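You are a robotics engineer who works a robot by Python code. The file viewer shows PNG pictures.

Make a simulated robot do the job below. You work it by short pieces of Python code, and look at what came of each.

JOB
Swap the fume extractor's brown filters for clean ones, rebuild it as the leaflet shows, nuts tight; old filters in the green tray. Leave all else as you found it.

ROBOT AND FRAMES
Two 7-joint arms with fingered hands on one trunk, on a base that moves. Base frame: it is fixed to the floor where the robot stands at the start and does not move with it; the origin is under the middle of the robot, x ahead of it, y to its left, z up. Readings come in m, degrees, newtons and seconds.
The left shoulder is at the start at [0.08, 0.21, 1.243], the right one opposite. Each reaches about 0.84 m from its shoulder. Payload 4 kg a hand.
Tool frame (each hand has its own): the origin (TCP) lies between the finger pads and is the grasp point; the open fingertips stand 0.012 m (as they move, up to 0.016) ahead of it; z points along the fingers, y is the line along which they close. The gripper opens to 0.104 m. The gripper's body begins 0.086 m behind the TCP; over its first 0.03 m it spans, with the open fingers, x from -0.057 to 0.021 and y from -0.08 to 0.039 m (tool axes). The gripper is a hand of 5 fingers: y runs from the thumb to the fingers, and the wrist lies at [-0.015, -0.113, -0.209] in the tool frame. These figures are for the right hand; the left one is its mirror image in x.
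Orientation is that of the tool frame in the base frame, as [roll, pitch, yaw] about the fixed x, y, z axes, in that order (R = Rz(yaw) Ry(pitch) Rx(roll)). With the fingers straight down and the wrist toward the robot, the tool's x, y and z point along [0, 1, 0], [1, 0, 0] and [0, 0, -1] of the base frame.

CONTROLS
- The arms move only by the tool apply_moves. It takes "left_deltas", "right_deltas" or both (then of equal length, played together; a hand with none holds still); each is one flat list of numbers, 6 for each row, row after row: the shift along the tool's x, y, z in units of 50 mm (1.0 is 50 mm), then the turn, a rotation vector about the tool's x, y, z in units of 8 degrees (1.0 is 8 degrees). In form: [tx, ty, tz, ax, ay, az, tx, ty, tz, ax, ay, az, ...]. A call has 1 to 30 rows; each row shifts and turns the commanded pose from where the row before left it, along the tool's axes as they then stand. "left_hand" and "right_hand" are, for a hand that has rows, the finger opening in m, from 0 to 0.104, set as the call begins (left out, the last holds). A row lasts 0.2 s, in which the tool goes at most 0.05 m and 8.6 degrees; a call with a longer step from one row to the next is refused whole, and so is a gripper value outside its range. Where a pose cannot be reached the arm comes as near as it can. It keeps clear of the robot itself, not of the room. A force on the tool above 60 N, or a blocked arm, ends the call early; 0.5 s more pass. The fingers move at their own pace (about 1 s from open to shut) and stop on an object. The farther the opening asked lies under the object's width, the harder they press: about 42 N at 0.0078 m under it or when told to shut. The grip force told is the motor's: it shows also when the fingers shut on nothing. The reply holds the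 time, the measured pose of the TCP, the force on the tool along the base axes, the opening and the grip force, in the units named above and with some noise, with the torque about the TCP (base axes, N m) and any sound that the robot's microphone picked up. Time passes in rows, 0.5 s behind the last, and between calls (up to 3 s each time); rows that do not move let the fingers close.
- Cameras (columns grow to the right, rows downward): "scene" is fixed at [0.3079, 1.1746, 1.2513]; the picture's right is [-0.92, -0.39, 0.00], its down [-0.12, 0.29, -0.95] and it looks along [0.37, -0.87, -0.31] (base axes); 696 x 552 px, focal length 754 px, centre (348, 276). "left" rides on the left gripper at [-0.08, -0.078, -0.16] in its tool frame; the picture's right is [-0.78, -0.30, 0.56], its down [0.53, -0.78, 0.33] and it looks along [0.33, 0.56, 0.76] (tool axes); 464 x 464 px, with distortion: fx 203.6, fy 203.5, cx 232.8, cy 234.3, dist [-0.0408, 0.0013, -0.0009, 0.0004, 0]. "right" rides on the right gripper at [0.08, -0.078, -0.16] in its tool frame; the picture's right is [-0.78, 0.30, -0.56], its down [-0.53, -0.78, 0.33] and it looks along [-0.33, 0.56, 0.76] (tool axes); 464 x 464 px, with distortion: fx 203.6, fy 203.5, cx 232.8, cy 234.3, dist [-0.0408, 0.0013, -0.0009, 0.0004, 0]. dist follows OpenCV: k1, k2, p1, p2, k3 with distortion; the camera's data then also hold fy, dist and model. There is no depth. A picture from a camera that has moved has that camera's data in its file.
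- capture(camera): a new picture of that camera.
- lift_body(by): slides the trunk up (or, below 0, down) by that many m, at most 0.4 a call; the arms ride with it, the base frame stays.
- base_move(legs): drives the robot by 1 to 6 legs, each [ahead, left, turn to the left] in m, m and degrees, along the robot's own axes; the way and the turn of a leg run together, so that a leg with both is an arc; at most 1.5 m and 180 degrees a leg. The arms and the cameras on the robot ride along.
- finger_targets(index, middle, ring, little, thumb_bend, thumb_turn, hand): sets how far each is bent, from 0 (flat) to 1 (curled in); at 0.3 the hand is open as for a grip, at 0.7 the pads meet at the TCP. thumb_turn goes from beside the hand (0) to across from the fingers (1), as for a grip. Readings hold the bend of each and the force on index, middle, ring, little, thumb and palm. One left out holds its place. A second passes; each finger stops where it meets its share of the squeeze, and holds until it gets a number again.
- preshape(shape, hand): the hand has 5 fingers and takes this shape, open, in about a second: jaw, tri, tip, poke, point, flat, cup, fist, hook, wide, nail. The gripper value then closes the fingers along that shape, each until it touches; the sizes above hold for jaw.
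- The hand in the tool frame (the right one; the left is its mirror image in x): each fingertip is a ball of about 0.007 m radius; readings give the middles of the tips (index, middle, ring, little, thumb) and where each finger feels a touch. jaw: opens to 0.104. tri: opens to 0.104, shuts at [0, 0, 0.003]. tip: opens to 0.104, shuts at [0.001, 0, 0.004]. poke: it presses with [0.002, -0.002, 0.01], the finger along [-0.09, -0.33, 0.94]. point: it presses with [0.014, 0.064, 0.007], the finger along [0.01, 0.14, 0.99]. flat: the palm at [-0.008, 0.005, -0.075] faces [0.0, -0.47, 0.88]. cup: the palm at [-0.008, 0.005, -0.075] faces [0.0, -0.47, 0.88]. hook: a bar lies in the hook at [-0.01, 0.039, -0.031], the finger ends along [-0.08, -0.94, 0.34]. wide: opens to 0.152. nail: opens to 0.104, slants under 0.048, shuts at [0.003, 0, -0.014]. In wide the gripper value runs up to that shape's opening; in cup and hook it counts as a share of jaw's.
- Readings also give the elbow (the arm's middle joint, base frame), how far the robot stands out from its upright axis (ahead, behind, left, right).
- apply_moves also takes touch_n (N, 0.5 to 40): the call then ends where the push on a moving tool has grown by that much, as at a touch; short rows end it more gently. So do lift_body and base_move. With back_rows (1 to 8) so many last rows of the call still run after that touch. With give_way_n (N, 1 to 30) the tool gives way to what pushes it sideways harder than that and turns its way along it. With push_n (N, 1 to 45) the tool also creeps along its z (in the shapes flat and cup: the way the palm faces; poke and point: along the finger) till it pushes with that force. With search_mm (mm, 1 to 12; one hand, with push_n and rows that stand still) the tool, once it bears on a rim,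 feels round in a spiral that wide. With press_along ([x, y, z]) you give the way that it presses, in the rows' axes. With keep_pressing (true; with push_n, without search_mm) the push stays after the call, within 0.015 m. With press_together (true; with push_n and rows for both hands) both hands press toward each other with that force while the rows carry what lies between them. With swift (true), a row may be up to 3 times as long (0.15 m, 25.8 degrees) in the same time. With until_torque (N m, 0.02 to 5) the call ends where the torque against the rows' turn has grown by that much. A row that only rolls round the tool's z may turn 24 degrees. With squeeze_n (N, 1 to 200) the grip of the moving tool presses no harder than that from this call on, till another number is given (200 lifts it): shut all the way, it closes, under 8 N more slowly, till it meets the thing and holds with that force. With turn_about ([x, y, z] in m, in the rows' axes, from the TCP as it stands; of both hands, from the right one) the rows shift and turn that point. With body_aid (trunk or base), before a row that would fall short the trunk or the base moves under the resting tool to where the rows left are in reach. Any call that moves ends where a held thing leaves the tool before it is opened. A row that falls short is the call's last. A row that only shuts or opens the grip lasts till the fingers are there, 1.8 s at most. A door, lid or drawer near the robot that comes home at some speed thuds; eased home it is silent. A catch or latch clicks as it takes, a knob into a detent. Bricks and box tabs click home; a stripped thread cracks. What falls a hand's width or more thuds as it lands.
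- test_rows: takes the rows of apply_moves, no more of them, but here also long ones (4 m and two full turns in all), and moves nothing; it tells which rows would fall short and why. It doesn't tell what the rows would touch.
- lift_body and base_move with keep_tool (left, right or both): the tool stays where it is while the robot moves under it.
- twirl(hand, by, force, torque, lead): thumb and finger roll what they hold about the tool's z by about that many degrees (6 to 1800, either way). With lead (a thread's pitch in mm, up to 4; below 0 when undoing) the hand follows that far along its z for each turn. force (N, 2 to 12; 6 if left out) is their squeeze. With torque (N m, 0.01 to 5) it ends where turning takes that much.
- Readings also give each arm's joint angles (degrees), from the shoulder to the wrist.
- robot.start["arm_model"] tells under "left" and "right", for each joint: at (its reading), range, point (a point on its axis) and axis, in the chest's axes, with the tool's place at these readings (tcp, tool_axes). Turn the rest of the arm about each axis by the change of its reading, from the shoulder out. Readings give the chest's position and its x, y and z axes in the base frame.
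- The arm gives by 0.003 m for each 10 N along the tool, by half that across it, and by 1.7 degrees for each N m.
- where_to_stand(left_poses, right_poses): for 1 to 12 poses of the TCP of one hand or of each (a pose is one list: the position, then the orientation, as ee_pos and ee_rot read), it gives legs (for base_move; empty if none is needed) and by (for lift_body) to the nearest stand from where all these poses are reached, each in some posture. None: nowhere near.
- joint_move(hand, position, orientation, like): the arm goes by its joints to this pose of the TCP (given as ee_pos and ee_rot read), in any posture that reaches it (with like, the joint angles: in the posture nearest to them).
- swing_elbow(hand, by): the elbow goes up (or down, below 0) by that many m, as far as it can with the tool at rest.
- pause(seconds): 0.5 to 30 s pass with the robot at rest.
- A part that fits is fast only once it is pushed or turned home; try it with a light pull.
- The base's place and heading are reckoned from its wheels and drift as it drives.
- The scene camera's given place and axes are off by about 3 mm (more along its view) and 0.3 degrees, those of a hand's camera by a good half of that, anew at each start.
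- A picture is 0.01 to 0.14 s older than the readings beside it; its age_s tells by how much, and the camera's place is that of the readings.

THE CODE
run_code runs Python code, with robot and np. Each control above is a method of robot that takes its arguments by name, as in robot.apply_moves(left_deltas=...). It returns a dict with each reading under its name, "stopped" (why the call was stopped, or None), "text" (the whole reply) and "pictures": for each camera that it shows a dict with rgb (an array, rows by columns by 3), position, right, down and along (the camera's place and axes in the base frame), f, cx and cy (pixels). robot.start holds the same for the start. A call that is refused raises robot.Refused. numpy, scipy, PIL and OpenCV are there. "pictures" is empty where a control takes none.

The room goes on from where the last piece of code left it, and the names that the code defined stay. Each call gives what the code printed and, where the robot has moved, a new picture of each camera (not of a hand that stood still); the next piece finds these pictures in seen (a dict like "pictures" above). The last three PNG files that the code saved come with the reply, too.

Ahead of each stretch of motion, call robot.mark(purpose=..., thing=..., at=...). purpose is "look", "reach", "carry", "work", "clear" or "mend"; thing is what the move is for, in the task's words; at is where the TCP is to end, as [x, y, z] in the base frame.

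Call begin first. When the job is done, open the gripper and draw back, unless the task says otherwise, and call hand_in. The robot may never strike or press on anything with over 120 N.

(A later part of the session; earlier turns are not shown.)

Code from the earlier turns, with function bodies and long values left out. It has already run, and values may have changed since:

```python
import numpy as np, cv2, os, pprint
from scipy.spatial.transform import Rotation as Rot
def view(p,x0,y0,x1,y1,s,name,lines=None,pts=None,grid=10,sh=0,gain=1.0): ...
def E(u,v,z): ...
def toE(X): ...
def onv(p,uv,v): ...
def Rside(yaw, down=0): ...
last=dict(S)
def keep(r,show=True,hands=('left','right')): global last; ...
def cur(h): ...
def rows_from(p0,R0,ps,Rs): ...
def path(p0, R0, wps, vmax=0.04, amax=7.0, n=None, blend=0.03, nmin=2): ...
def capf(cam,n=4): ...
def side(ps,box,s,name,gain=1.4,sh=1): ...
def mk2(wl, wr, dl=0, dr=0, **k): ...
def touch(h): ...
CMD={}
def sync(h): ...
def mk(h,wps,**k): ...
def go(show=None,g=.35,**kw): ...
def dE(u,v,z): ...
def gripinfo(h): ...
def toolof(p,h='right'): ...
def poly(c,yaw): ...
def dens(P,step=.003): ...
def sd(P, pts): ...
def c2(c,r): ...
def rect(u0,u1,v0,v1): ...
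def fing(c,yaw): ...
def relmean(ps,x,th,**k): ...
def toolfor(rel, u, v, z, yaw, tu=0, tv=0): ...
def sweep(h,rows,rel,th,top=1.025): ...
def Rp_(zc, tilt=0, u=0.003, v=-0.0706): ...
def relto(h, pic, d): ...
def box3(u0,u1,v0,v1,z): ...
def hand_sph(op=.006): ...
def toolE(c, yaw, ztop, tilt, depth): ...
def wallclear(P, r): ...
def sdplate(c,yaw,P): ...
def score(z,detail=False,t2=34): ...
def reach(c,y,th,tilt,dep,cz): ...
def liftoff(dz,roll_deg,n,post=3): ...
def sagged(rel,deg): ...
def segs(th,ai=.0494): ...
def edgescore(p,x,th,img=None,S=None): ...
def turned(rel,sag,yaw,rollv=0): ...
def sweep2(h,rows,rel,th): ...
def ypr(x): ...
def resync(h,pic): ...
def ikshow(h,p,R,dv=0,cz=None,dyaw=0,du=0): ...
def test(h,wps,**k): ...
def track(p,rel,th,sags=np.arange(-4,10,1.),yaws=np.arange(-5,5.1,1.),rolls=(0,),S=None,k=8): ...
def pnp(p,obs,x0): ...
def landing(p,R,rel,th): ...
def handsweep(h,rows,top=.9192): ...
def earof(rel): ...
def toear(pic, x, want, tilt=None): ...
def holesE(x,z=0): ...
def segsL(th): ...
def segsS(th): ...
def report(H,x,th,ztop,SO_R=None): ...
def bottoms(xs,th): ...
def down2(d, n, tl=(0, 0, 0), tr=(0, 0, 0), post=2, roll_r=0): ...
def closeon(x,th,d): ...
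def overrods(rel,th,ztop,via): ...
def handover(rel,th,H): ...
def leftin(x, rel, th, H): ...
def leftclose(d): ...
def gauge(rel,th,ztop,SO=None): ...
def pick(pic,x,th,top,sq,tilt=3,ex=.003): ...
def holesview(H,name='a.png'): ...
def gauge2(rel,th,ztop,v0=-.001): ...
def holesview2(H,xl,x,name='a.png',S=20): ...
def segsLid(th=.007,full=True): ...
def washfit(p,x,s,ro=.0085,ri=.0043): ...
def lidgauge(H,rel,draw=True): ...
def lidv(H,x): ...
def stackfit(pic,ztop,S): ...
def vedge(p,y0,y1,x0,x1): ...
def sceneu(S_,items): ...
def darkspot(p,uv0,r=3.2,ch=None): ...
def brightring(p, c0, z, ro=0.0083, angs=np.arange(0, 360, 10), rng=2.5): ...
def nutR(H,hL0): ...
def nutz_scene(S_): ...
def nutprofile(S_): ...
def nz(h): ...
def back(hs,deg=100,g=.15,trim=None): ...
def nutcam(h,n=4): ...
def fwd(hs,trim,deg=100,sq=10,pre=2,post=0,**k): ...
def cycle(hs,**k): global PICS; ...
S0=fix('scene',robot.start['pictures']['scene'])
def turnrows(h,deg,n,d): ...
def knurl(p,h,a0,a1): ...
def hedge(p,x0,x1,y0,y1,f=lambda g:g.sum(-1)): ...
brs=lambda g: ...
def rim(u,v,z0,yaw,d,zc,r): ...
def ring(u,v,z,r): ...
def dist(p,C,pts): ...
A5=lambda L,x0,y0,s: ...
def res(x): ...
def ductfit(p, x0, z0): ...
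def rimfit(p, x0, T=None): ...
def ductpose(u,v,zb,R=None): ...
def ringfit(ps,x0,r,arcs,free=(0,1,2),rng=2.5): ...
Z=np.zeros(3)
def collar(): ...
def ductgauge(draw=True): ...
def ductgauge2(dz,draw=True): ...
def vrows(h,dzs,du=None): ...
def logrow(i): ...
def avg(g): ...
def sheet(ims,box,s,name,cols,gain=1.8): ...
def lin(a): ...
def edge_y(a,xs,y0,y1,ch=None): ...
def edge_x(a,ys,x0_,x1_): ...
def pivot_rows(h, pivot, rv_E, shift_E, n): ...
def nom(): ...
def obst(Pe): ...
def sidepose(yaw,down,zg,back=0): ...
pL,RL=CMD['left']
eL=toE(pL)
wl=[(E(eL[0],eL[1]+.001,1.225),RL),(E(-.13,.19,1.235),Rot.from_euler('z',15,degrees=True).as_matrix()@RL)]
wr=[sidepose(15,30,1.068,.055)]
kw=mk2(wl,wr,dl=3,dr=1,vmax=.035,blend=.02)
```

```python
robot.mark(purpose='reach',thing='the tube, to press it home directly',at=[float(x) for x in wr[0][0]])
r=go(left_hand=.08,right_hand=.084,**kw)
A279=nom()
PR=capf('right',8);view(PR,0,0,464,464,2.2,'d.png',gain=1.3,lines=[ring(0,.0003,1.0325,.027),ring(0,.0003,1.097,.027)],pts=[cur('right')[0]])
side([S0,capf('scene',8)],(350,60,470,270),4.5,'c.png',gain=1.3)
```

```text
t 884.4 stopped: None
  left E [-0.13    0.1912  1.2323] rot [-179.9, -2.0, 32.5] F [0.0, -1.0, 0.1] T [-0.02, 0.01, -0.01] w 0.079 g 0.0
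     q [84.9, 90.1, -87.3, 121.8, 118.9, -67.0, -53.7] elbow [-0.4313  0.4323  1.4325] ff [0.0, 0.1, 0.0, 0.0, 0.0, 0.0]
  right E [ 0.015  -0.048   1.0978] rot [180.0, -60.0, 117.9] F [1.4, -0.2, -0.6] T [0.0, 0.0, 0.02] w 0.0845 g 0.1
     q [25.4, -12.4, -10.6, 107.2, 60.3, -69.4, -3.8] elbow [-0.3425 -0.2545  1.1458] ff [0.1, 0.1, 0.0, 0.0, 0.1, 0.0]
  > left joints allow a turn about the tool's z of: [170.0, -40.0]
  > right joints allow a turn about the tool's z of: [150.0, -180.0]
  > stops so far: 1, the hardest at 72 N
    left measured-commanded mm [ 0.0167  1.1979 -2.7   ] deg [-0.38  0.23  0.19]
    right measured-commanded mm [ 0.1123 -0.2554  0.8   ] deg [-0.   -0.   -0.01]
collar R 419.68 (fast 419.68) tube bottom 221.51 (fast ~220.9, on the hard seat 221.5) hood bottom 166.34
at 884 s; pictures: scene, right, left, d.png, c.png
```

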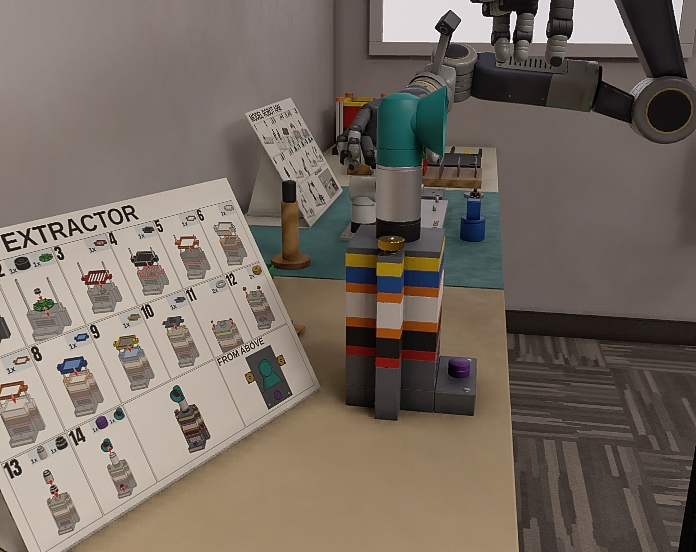

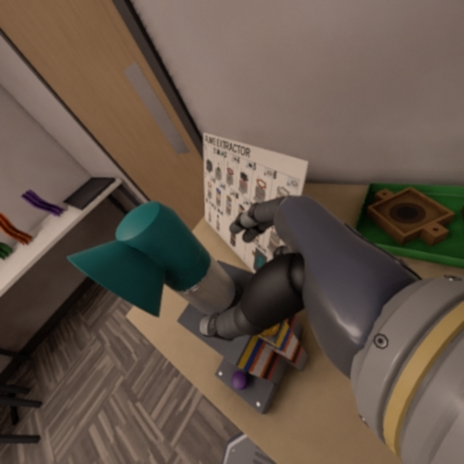

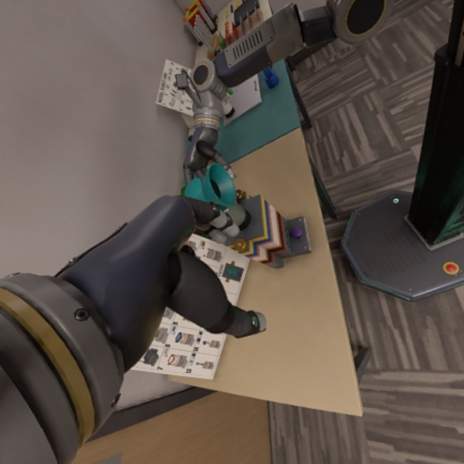

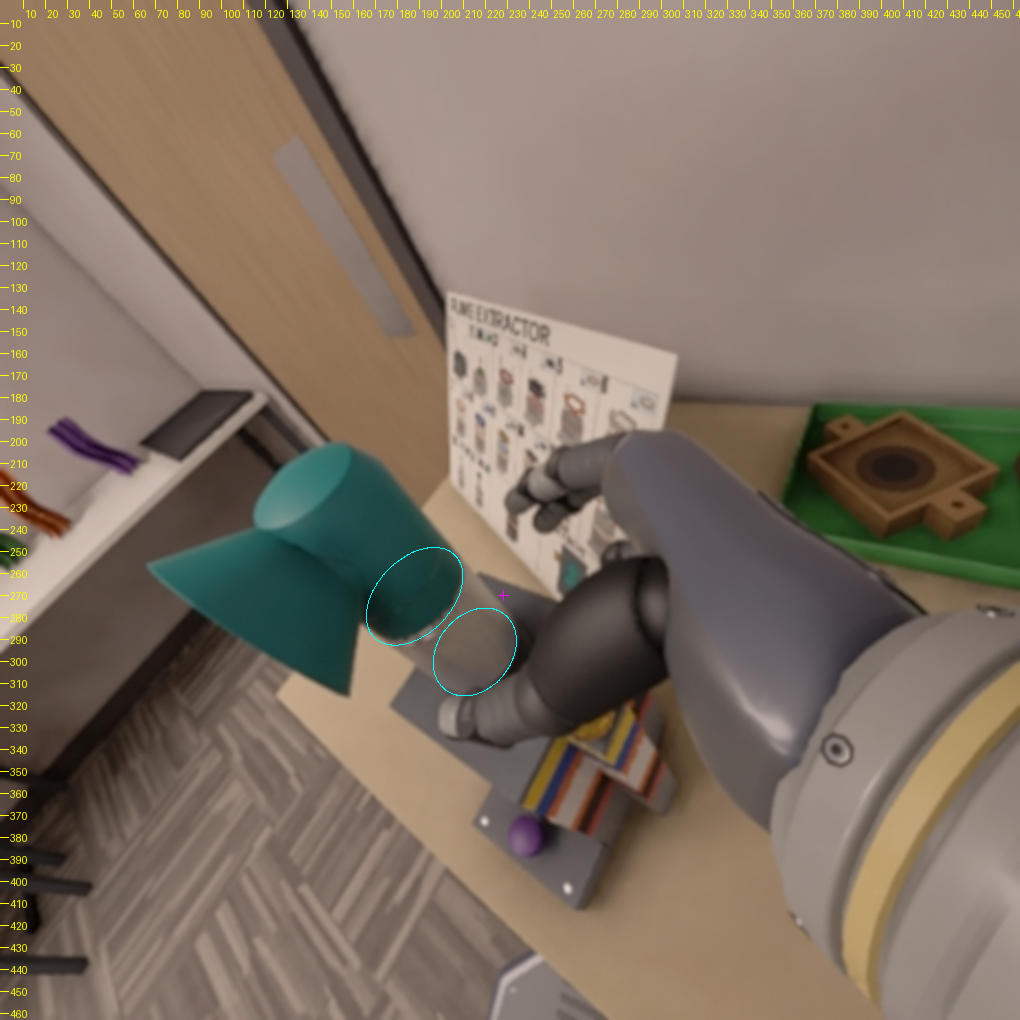

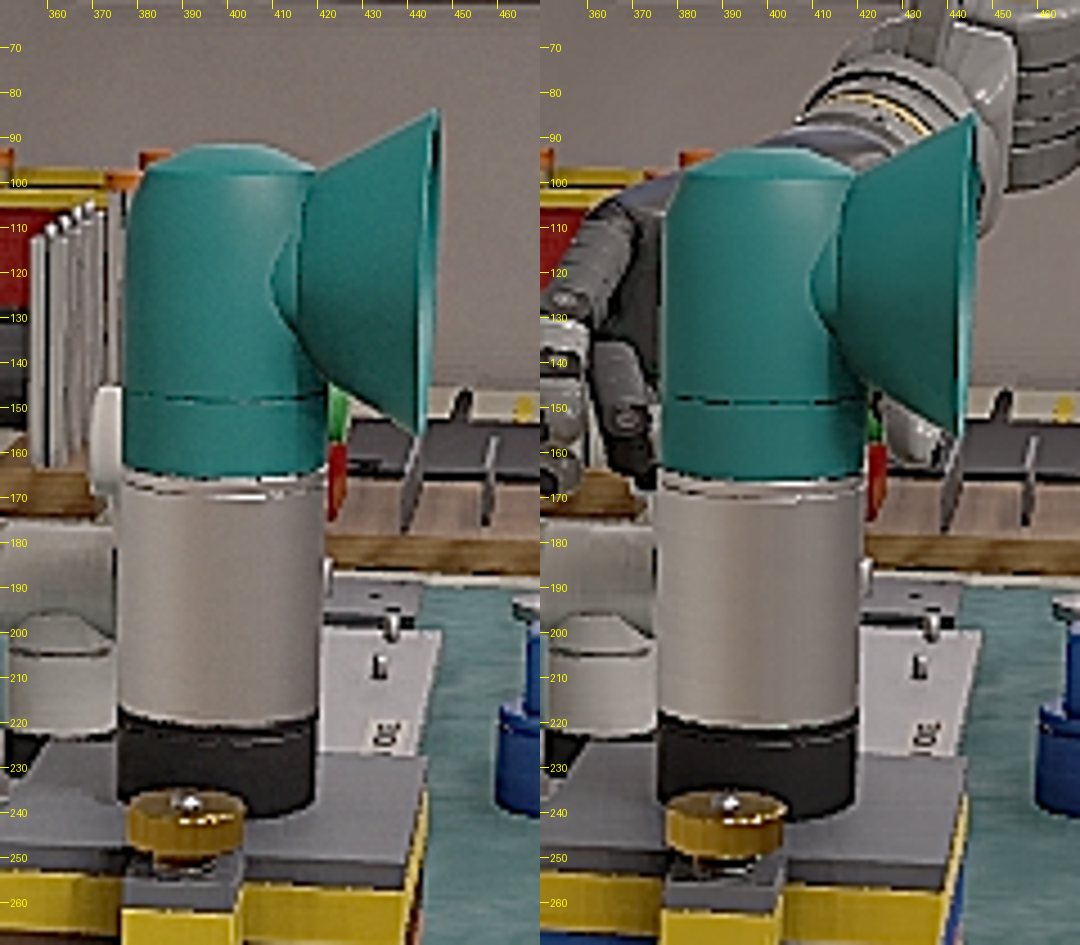

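```python
x,e=ringfit([(PR,Z)],[0,.0003,1.1721],.0218,[(-180,175)],free=(0,1),rng=3);print('hood top as the right camera sees it',x*1e3,e)
view(PR,100,190,250,340,7,'d.png',gain=1.5,lines=[ring(*x,.0218),ring(x[0],x[1],1.0325,.027),ring(x[0],x[1],1.097,.027)])
P_,R_=toolof(PR,'right');print(toE(P_),toE(cur('right')[0]),toE(CMD['right'][0]))
print('axis in tool at z 1.068',R_.T@(E(x[0],x[1],1.068)-P_),last['right_fingertips'])
```

```text
hood top as the right camera sees it [   1.8801    5.3051 1172.1   ] 0.39644301251333836
[ 0.0163 -0.0484  1.098 ] [ 0.015  -0.048   1.0978] [ 0.015  -0.0478  1.0973]
axis in tool at z 1.068 [0.0019 0.0002 0.0632] [[0.0091, 0.0496, 0.0041], [-0.009, 0.0499, 0.0045], [-0.0246, -0.0076, -0.0558], [-0.0376, -0.0078, -0.062], [-0.0002, -0.0505, 0.0028]]
at 884 s; pictures: d.png
```

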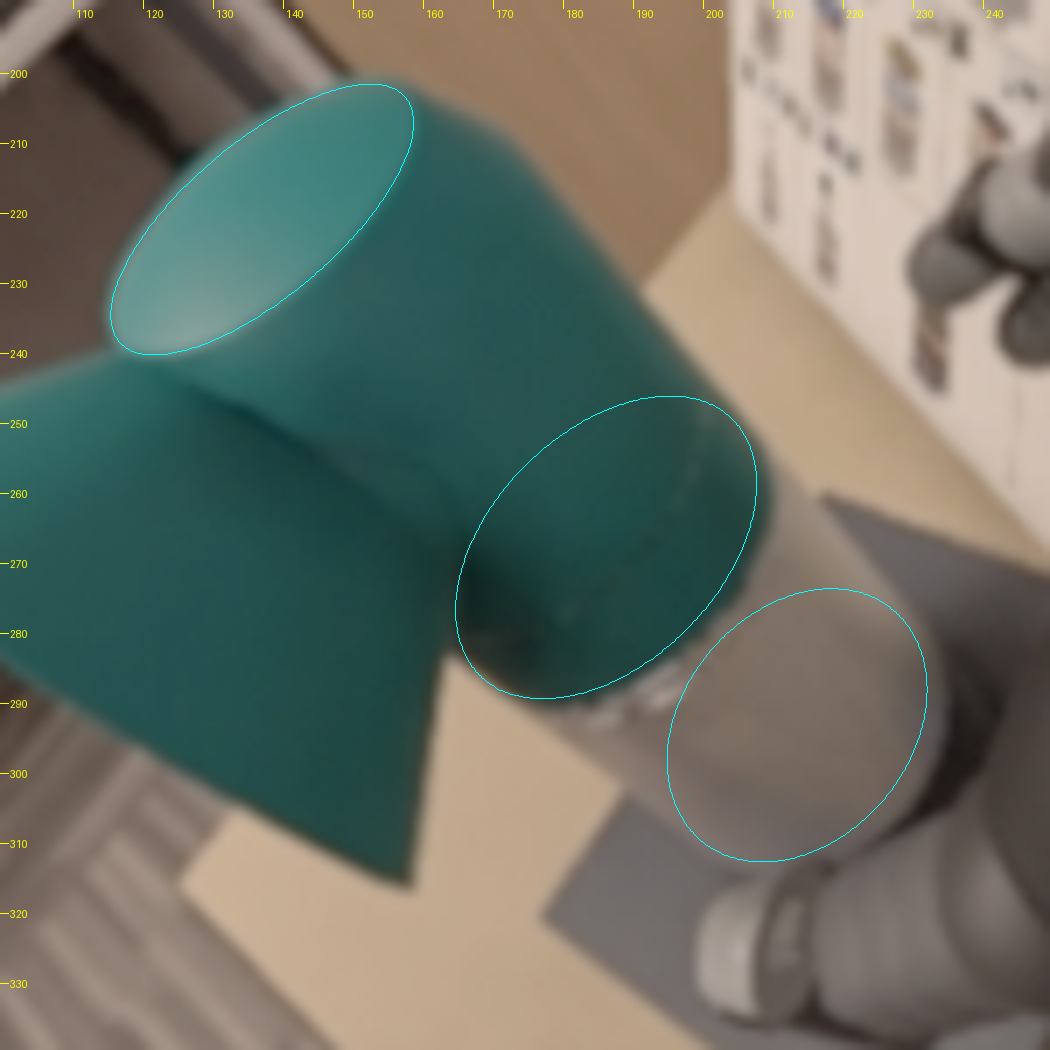

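```python
pg,Rg=sidepose(15,30,1.068)
robot.mark(purpose='reach',thing='the tube, to press it home directly',at=[float(x) for x in pg])
r=go(right_deltas=mk('right',[(pg,Rg)],vmax=.02),right_hand=.078)
if not r['stopped'] and np.linalg.norm(r['right_contact_force'])<2.5:
    r=go(right_deltas=[0.]*36,right_hand=0.0,squeeze_n=14)
    gripinfo('right')
A281=nom()
side([S0,capf('scene',8)],(350,120,450,260),5.5,'c.png',gain=1.3)
```

```text
t 885.8 stopped: None
  right E [ 0.0028 -0.0004  1.0694] rot [-179.8, -60.0, 117.9] F [0.1, -0.3, -0.5] T [0.01, -0.03, 0.0] w 0.0774 g 0.0
     q [21.6, -14.8, -17.3, 102.9, 58.3, -57.4, -4.6] elbow [-0.3561 -0.2604  1.1461] ff [0.0, 0.0, 0.1, 0.1, 0.1, 0.0]
  > right joints allow a turn about the tool's z of: [160.0, -170.0]
  > stops so far: 1, the hardest at 72 N
    right measured-commanded mm [ 0.1541  1.2838 -0.1   ] deg [-0.05  0.09  0.16]
t 888.6 stopped: None
  right E [ 0.0028 -0.0007  1.0697] rot [-179.8, -60.0, 117.7] F [0.5, 0.0, -0.3] T [-0.03, 0.01, 0.0] w 0.0467 g 14.0
     q [21.6, -14.8, -17.2, 103.0, 58.3, -57.4, -4.6] elbow [-0.3562 -0.2604  1.1484] ff [6.8, 6.8, 0.0, 0.0, 13.5, 0.0]
  > right joints allow a turn about the tool's z of: [160.0, -170.0]
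  > stops so far: 1, the hardest at 72 N
    right measured-commanded mm [0.1306 0.5197 0.235 ] deg [-0.03  0.06 -0.1 ]
right_touch: [[0.0087, 0.0253, 0.0039], [-0.0089, 0.0264, 0.0045], -, -, [0.0002, -0.0267, 0.0027]]
[[0.0083, 0.0309, 0.0041], [-0.0094, 0.0306, 0.0043], [-0.0254, -0.0061, -0.065], [-0.0365, -0.0061, -0.0695], [0.0002, -0.0312, 0.0024]]
Fmean E [ 0.36 -0.19  0.16] w 0.0467 g 14.0 [6.8, 6.8, 0.0, 0.0, 13.5, 0.0]
collar R 419.67 (fast 419.68) tube bottom 221.23 (fast ~220.9, on the hard seat 221.5) hood bottom 166.20
at 889 s; pictures: scene, right, c.png
```

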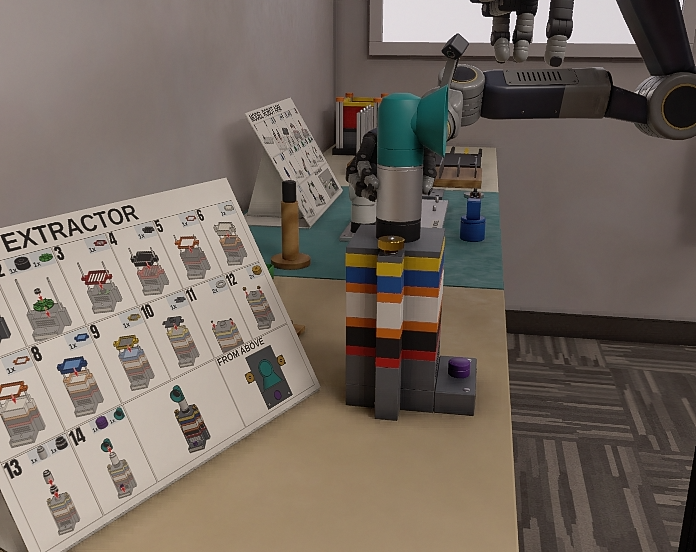

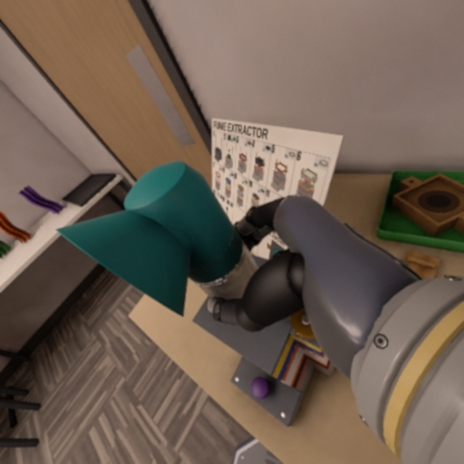

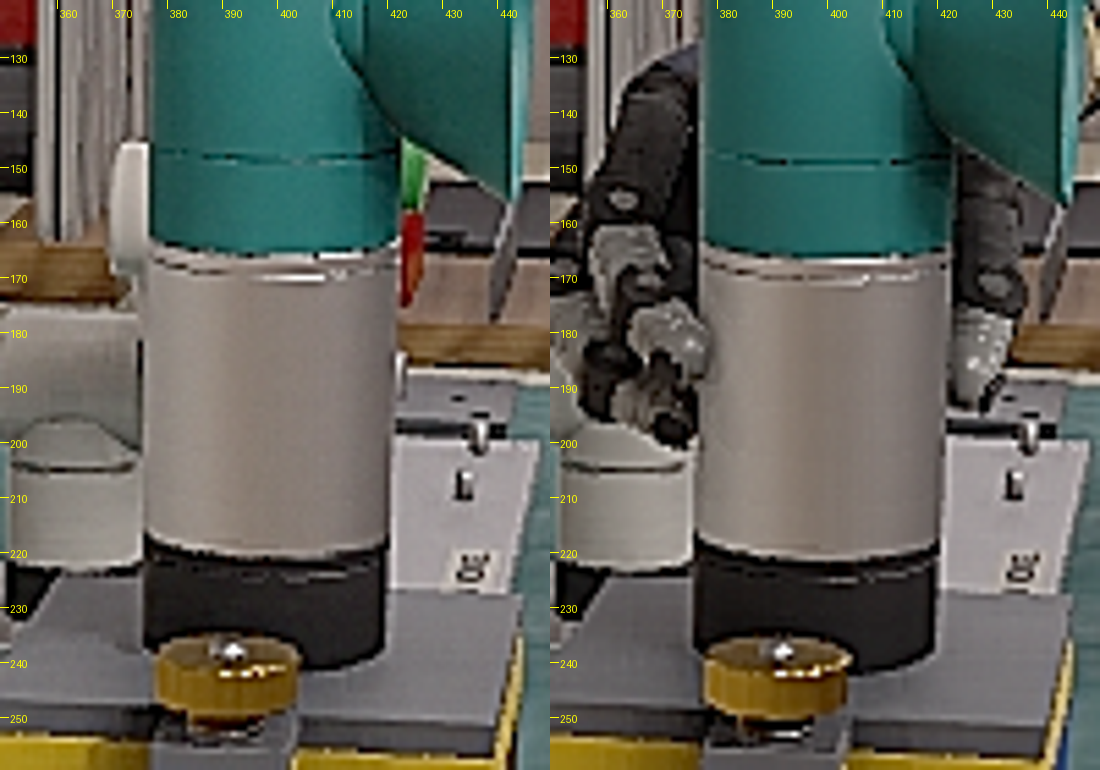

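```python
fw=dE(-np.sin(np.radians(15)),np.cos(np.radians(15)),0)
robot.mark(purpose='work',thing='press the tube home on the collar',at=[float(x) for x in pg-[0,0,.001]])
r=go(right_deltas=vrows('right',[-.0007,-.001,-.001,-.0005],du=fw*.0004)+[0.]*36)
gripinfo('right');A282=nom()
```

```text
t 890.7 stopped: None
  right E [ 0.0042 -0.0005  1.0699] rot [179.6, -60.2, 118.3] F [0.0, -0.5, 5.3] T [0.02, 0.0, 0.01] w 0.0467 g 14.2
     q [21.7, -14.7, -17.1, 102.6, 58.8, -57.3, -5.1] elbow [-0.3548 -0.2591  1.1489] ff [6.7, 6.7, 0.0, 0.0, 14.0, 0.0]
  > right joints allow a turn about the tool's z of: [160.0, -170.0]
  > heard: snap
  > stops so far: 1, the hardest at 72 N
    right measured-commanded mm [1.5654 0.1478 3.5527] deg [ 0.3  -0.13  0.02]
right_touch: [[0.0095, 0.0253, 0.0041], [-0.008, 0.0264, 0.0037], -, -, [0.0011, -0.0268, 0.0032]]
[[0.0089, 0.0311, 0.0041], [-0.0075, 0.0311, 0.0032], [-0.0249, -0.0045, -0.0647], [-0.0367, -0.0057, -0.0703], [0.001, -0.0319, 0.0036]]
Fmean E [ 0.03 -0.69  4.81] w 0.0467 g 14.2 [6.7, 6.7, 0.0, 0.0, 14.0, 0.0]
collar R 419.69 (fast 419.68) tube bottom 220.76 (fast ~220.9, on the hard seat 221.5) hood bottom 165.86
at 891 s; pictures: scene
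```

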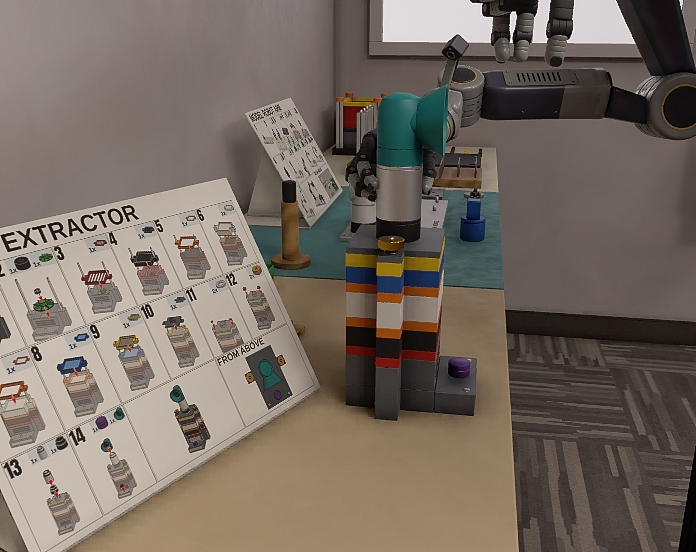

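```python
robot.mark(purpose='work',thing='check the duct with a light pull',at=[float(x) for x in pg+[0,0,.001]])
r=go(right_deltas=vrows('right',[.0008,.0014,.0014,.0014,.001,.0005],du=-fw*.0006)+[0.]*24)
gripinfo('right');A283=nom()
sheet([('start',S0['rgb'].astype(np.float32)),('pressed',A282),('pulled',A283)],(368,150,428,250),8,'c.png',3,gain=2.0)
```

```text
t 892.8 stopped: None
  right E [ 0.0026 -0.0023  1.0738] rot [-179.7, -60.0, 117.7] F [-0.3, -0.5, -1.3] T [0.01, -0.01, 0.0] w 0.0462 g 13.9
     q [21.6, -14.7, -17.0, 103.8, 57.9, -58.0, -3.8] elbow [-0.3548 -0.2591  1.1489] ff [6.2, 7.0, 0.0, 0.1, 13.2, 0.0]
  > right joints allow a turn about the tool's z of: [150.0, -170.0]
  > heard: pop
  > stops so far: 1, the hardest at 72 N
    right measured-commanded mm [-0.6935 -1.1446 -0.292 ] deg [-0.15  0.13  0.02]
right_touch: [[0.0088, 0.0263, 0.004], [-0.0084, 0.0259, 0.0038], -, -, [-0.0018, -0.0272, 0.0033]]
[[0.0089, 0.0311, 0.0041], [-0.0089, 0.0312, 0.0042], [-0.0252, -0.0038, -0.0667], [-0.0367, -0.0057, -0.0703], [-0.0011, -0.0316, 0.0028]]
Fmean E [-0.45 -0.06 -1.74] w 0.0462 g 13.9 [6.2, 7.0, 0.0, 0.1, 13.2, 0.0]
collar R 419.02 (fast 419.68) tube bottom 218.07 (fast ~220.9, on the hard seat 221.5) hood bottom 162.65
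at 893 s; pictures: scene, right, c.png
```

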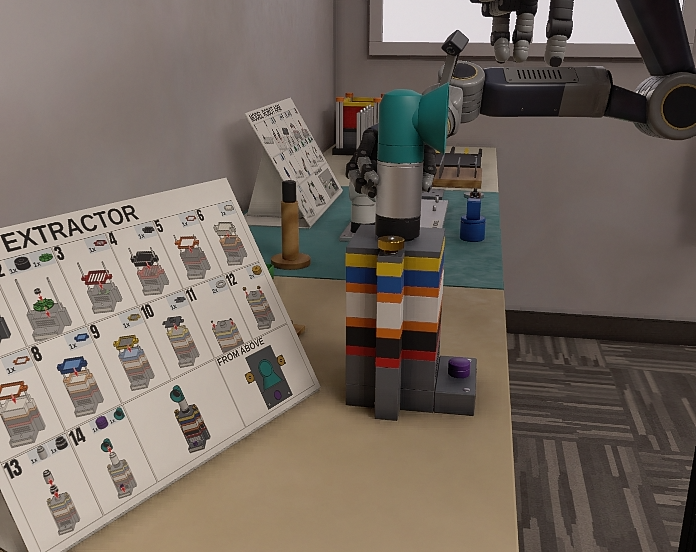

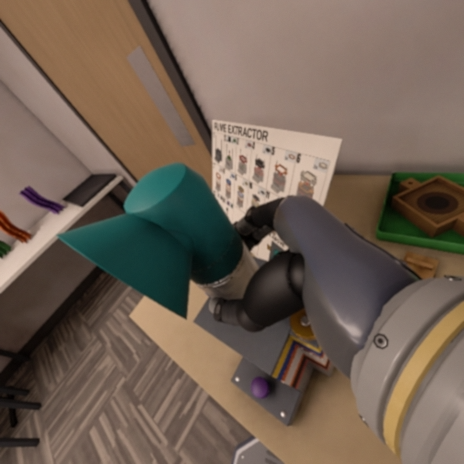

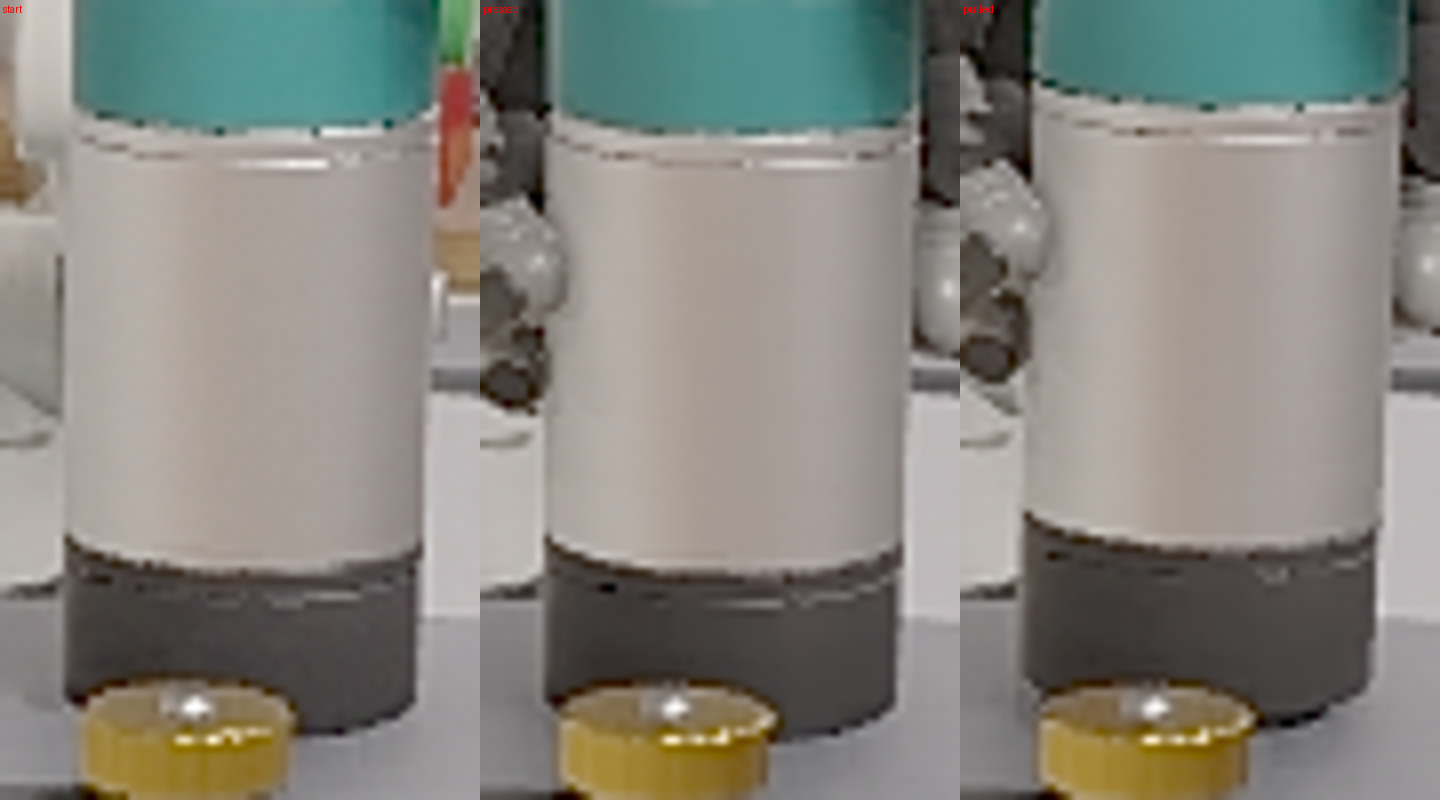

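```python
robot.mark(purpose='mend',thing='press the collar home on the lid',at=[float(x) for x in pg-[0,0,.001]])
r=go(right_deltas=vrows('right',[-.0008,-.0014,-.0014,-.0014,-.001,-.0005],du=fw*.0006)+[0.]*12)
r=robot.pause(seconds=4.0);keep(r,hands=('right',))
gripinfo('right');A285=nom()
side([S0,capf('scene',8)],(350,60,470,270),4.5,'c.png',gain=1.3)
```

```text
t 894.5 stopped: None
  right E [ 0.0035 -0.0008  1.0682] rot [179.7, -60.1, 118.1] F [0.7, -1.1, 3.9] T [0.02, -0.07, 0.0] w 0.0465 g 14.1
     q [21.6, -14.8, -17.0, 102.7, 58.7, -57.4, -5.1] elbow [-0.3548 -0.2591  1.1489] ff [6.1, 6.7, 0.0, 0.0, 13.6, 0.0]
  > right joints allow a turn about the tool's z of: [160.0, -170.0]
  > stops so far: 1, the hardest at 72 N
    right measured-commanded mm [0.56   0.2132 0.7097] deg [ 0.13 -0.13 -0.11]
t 898.5 stopped: None
  right E [ 0.0034 -0.0007  1.0683] rot [179.9, -60.1, 117.9] F [0.4, -0.1, 3.3] T [0.0, 0.03, -0.04] w 0.0465 g 14.1
     q [21.6, -14.8, -17.0, 102.7, 58.6, -57.4, -4.9] elbow [-0.3548 -0.2591  1.1489] ff [6.8, 6.1, 0.1, 0.1, 13.8, 0.1]
  > stops so far: 1, the hardest at 72 N
right_touch: [[0.009, 0.0255, 0.0046], [-0.0083, 0.0259, 0.0044], -, -, [-0.0003, -0.0267, 0.0029]]
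[[0.0089, 0.0311, 0.0041], [-0.0089, 0.0312, 0.0042], [-0.0252, -0.0038, -0.0667], [-0.0367, -0.0057, -0.0703], [-0.0004, -0.0321, 0.0035]]
Fmean E [-0.48 -0.3   3.57] w 0.0465 g 14.1 [6.8, 6.1, 0.1, 0.1, 13.8, 0.1]
collar R 420.00 (fast 419.68) tube bottom 220.95 (fast ~220.9, on the hard seat 221.5) hood bottom 166.04
at 899 s; pictures: scene, right, c.png
```

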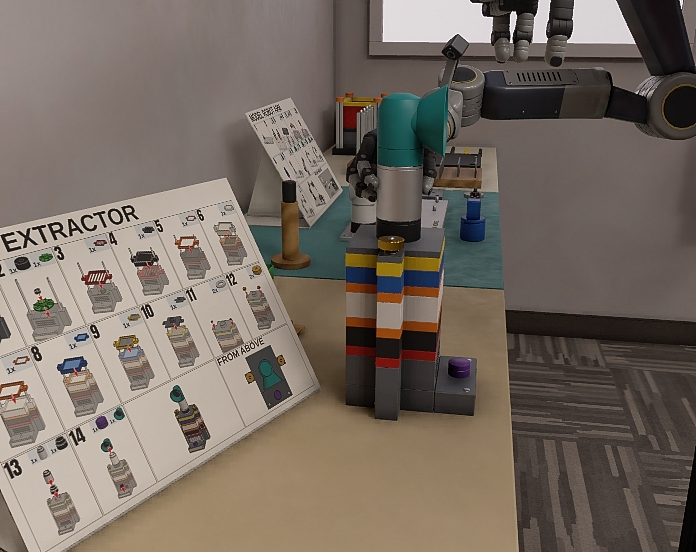

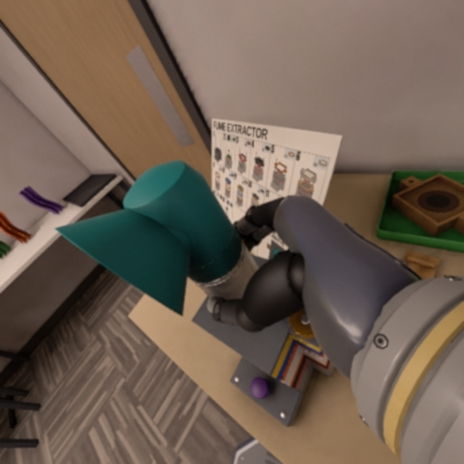

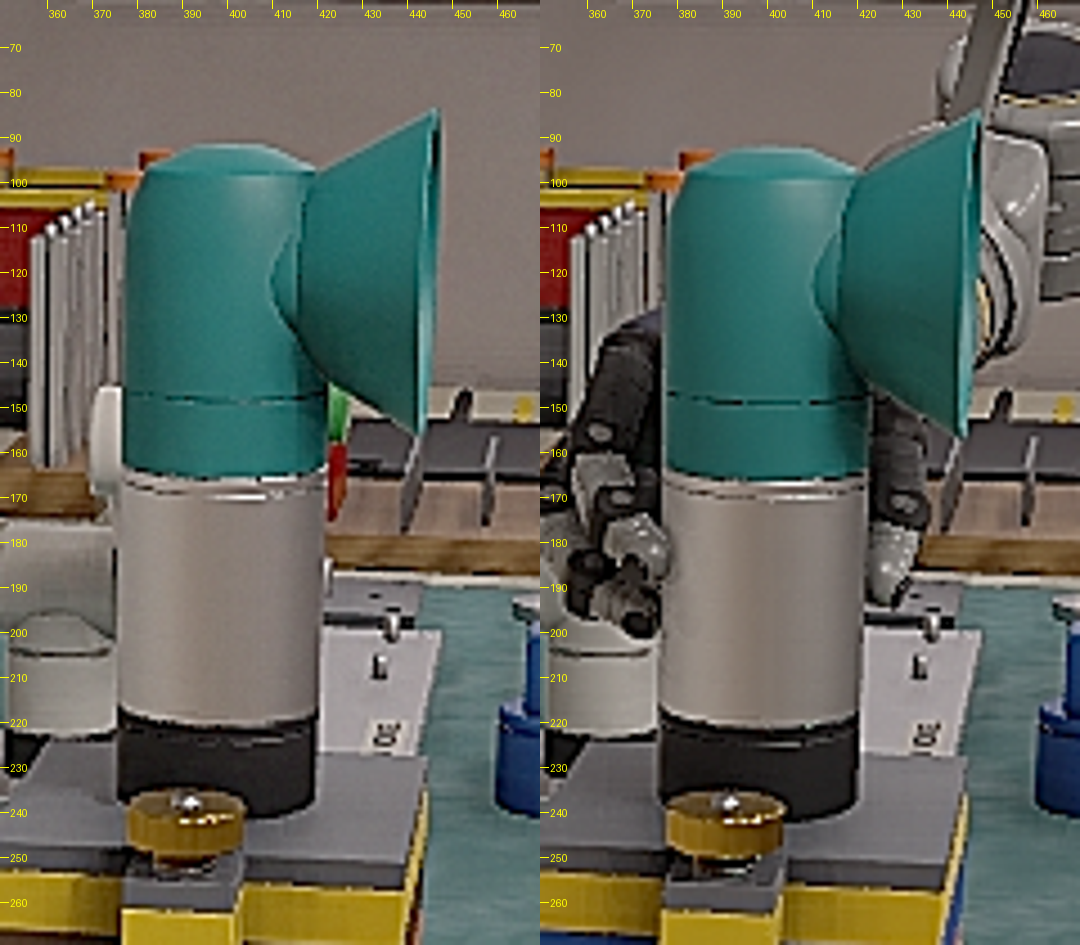

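```python
def hs(op): return np.vstack([hand_sph(op),[[.012,-.04,-.1,.02],[.0,.0,-.1,.024],[-.04,.02,-.1,.018],[.005,.02,-.086,.019],[0,-.01,-.08,.015],[.08,-.078,-.16,.03]]])
def clear(p,R,op):
    S=hs(op);Pe=np.array([toE(p+R@s[:3]) for s in S]);d=obst(Pe);return {k:round(float((x-S[:,3]).min())*1e3) for k,x in d.items()}
for yaw in (15,25,35,45):
  for down in (38,45,52):
    for zg in (1.022,):
        print(yaw,down,zg,clear(*sidepose(yaw,down,zg),.022),end=' ');test('right',[sidepose(yaw,down,zg)])
```

```text
15 38 1.022 {'hood': 26, 'tube': 5, 'nut': -12, 'lid': 0, 'cone': 31} 3 every row is in reach
15 45 1.022 {'hood': 18, 'tube': 5, 'nut': -8, 'lid': 2, 'cone': 18} 4 every row is in reach
15 52 1.022 {'hood': 9, 'tube': 5, 'nut': -1, 'lid': 3, 'cone': 6} 5 every row is in reach
25 38 1.022 {'hood': 26, 'tube': 5, 'nut': -1, 'lid': 0, 'cone': 41} 4 every row is in reach
25 45 1.022 {'hood': 18, 'tube': 5, 'nut': -1, 'lid': 2, 'cone': 26} 5 every row is in reach
25 52 1.022 {'hood': 9, 'tube': 5, 'nut': 2, 'lid': 3, 'cone': 12} 6 every row is in reach
35 38 1.022 {'hood': 26, 'tube': 5, 'nut': 8, 'lid': 0, 'cone': 51} 5 every row is in reach
35 45 1.022 {'hood': 18, 'tube': 5, 'nut': 9, 'lid': 2, 'cone': 35} 6 every row is in reach
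35 52 1.022 {'hood': 9, 'tube': 5, 'nut': 11, 'lid': 3, 'cone': 20} 6 every row is in reach
45 38 1.022 {'hood': 26, 'tube': 5, 'nut': 7, 'lid': 0, 'cone': 61} 7 every row is in reach
45 45 1.022 {'hood': 18, 'tube': 5, 'nut': 11, 'lid': 2, 'cone': 46} 7 every row is in reach
45 52 1.022 {'hood': 9, 'tube': 5, 'nut': 14, 'lid': 3, 'cone': 30} 7 every row is in reach
at 899 s; pictures: scene
```

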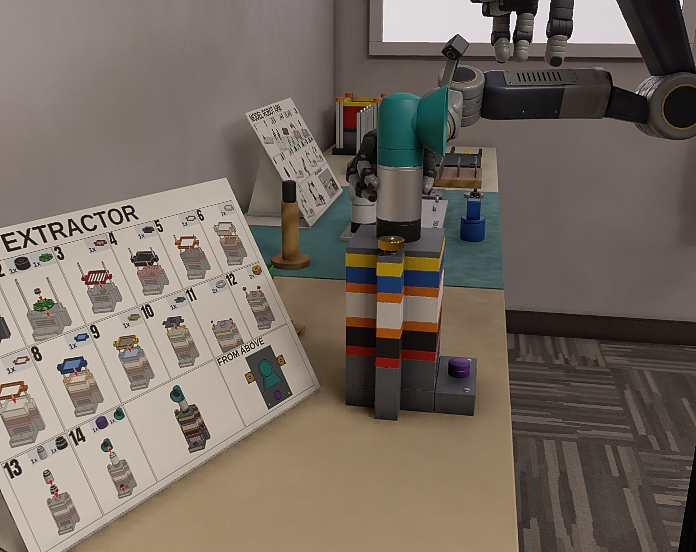

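```python
CMD['right']=(pg+np.array([0,0,-.0032])+fw*.0004,Rg)
def sp2(yaw,down,zg,back=0):
    R=Rside(yaw,down);return E(0,.0003,zg)-R@np.array([0,-.0012,.003+back]),R
wps=[sp2(32,42,1.052),sp2(40,47,1.0255)]
ps,Rs=path(*CMD['right'],wps,vmax=.012,amax=6,blend=.008)
for p,R in zip(ps,Rs): print(toE(p).round(4),clear(p,R,.024))
rows=[0.]*12+rows_from(*CMD['right'],ps,Rs)
print(len(rows)//6,robot.test_rows(right_deltas=rows)['text'].split('\n')[0])
pc,Rc_=wps[-1]
robot.mark(purpose='reach',thing='the collar, to press it home directly',at=[float(x) for x in pc])
r=go(right_deltas=rows,right_hand=.076,g=0)
S_=capf('scene',10);view(S_,345,150,450,270,9,'c.png',gain=1.7)
print(last['right_fingertips'])
```

```text
[ 0.0025 -0.0013  1.0654] {'hood': 15, 'tube': 7, 'nut': 18, 'lid': 34, 'cone': 29}
[ 0.0024 -0.0012  1.0626] {'hood': 14, 'tube': 7, 'nut': 18, 'lid': 34, 'cone': 32}
[ 0.0023 -0.0011  1.0594] {'hood': 12, 'tube': 7, 'nut': 19, 'lid': 34, 'cone': 36}
[ 0.0023 -0.001   1.0562] {'hood': 10, 'tube': 8, 'nut': 20, 'lid': 34, 'cone': 38}
[ 0.0022 -0.0009  1.0503] {'hood': 9, 'tube': 8, 'nut': 19, 'lid': 28, 'cone': 41}
[ 0.0022 -0.0007  1.0403] {'hood': 11, 'tube': 8, 'nut': 16, 'lid': 18, 'cone': 42}
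[ 0.0022 -0.0006  1.0308] {'hood': 14, 'tube': 7, 'nut': 15, 'lid': 9, 'cone': 39}
[ 0.0022 -0.0005  1.0277] {'hood': 15, 'tube': 7, 'nut': 15, 'lid': 6, 'cone': 38}
10 every row is in reach
t 901.8 stopped: None
  right E [ 0.003  -0.0012  1.0293] rot [179.9, -43.2, 142.7] F [0.3, 0.3, 0.2] T [-0.01, -0.02, 0.02] w 0.0758 g 0.0
     q [17.0, 1.0, -18.2, 92.8, 51.5, -73.3, -15.5] elbow [-0.2761 -0.2725  1.1305] ff [0.0, 0.1, 0.0, 0.1, 0.1, 0.0]
  > right joints allow a turn about the tool's z of: [170.0, -160.0]
  > stops so far: 1, the hardest at 72 N
    right measured-commanded mm [ 0.7575 -0.6838  1.6059] deg [ 0.18  0.12 -0.28]
[[0.0089, 0.045, 0.0042], [-0.0092, 0.0449, 0.0038], [-0.0249, -0.0069, -0.0562], [-0.0364, -0.0078, -0.062], [-0.0004, -0.0452, 0.0029]]
at 902 s; pictures: scene, right, c.png
```

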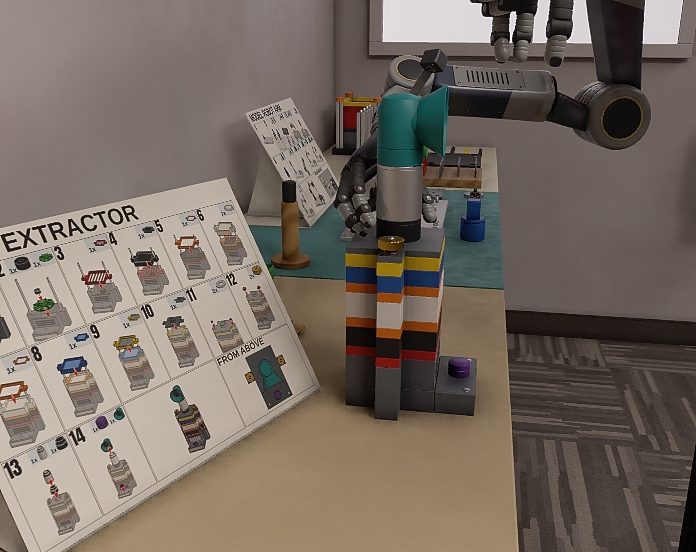

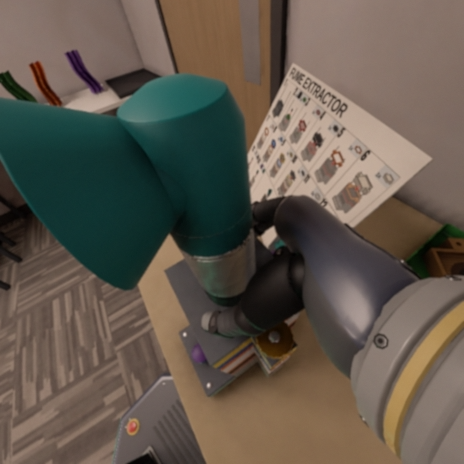

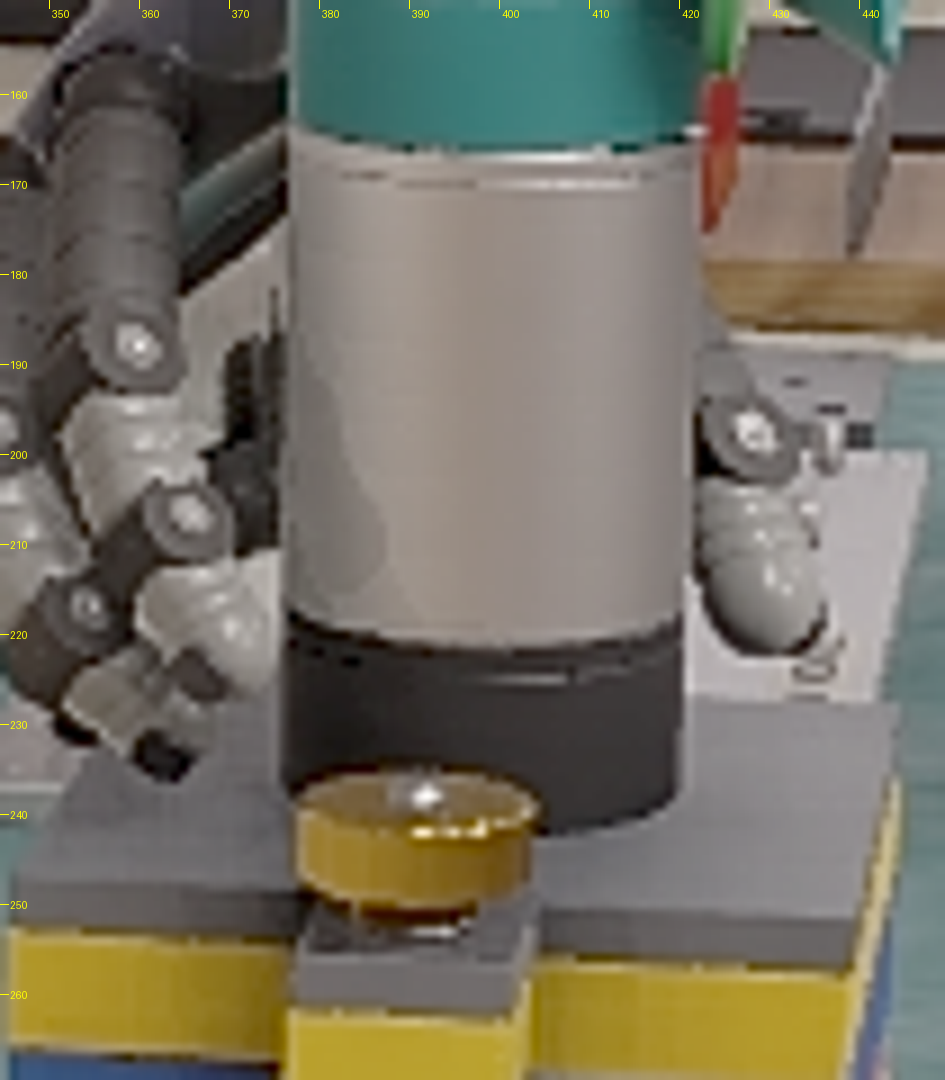

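```python
print('lowest tip z',toE(onv(S_,(362,236),.022)) if 'onv' in globals() else None)
r=go(right_deltas=vrows('right',[-.0015,-.0015])+[0.]*24,right_hand=0.0,squeeze_n=14,g=0)
gripinfo('right');A287=nom()
p,R=cur('right')
for t in eval(touch('right').split(':',1)[1].replace('-,','None,')):
    if t: print('touch',toE(p+R@np.array(t)))
S_=capf('scene',10);view(S_,345,150,450,270,9,'c.png',gain=1.7)
```

```text
lowest tip z [-0.6077 -0.1656  1.0109]
t 903.5 stopped: None
  right E [ 0.003  -0.0015  1.0261] rot [179.9, -43.2, 142.5] F [0.7, -0.1, 0.8] T [0.01, 0.02, -0.01] w 0.0484 g 14.0
     q [17.0, 0.7, -18.2, 92.5, 51.5, -72.9, -16.0] elbow [-0.2745 -0.2721  1.1334] ff [5.5, 6.1, 0.0, 0.0, 11.0, 0.1]
  > right joints allow a turn about the tool's z of: [170.0, -160.0]
  > stops so far: 1, the hardest at 72 N
    right measured-commanded mm [ 0.7841 -0.9881  1.4059] deg [ 0.18  0.11 -0.48]
right_touch: [[0.0084, 0.0271, 0.0037], [-0.0084, 0.0273, 0.0039], -, -, [0.0003, -0.0261, 0.0018]]
[[0.0087, 0.0309, 0.0035], [-0.0083, 0.0327, 0.0047], [-0.025, -0.0071, -0.0576], [-0.0352, -0.0082, -0.0641], [0.0001, -0.0321, 0.0028]]
Fmean E [0.68 0.22 0.25] w 0.0484 g 14.0 [5.5, 6.1, 0.0, 0.0, 11.0, 0.1]
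collar R 420.35 (fast 419.68) tube bottom 220.78 (fast ~220.9, on the hard seat 221.5) hood bottom 165.83
touch [0.0184 0.0224 1.0292]
touch [0.0263 0.0132 1.0175]
touch [-0.018 -0.017  1.025]
at 903 s; pictures: scene, right, c.png
```

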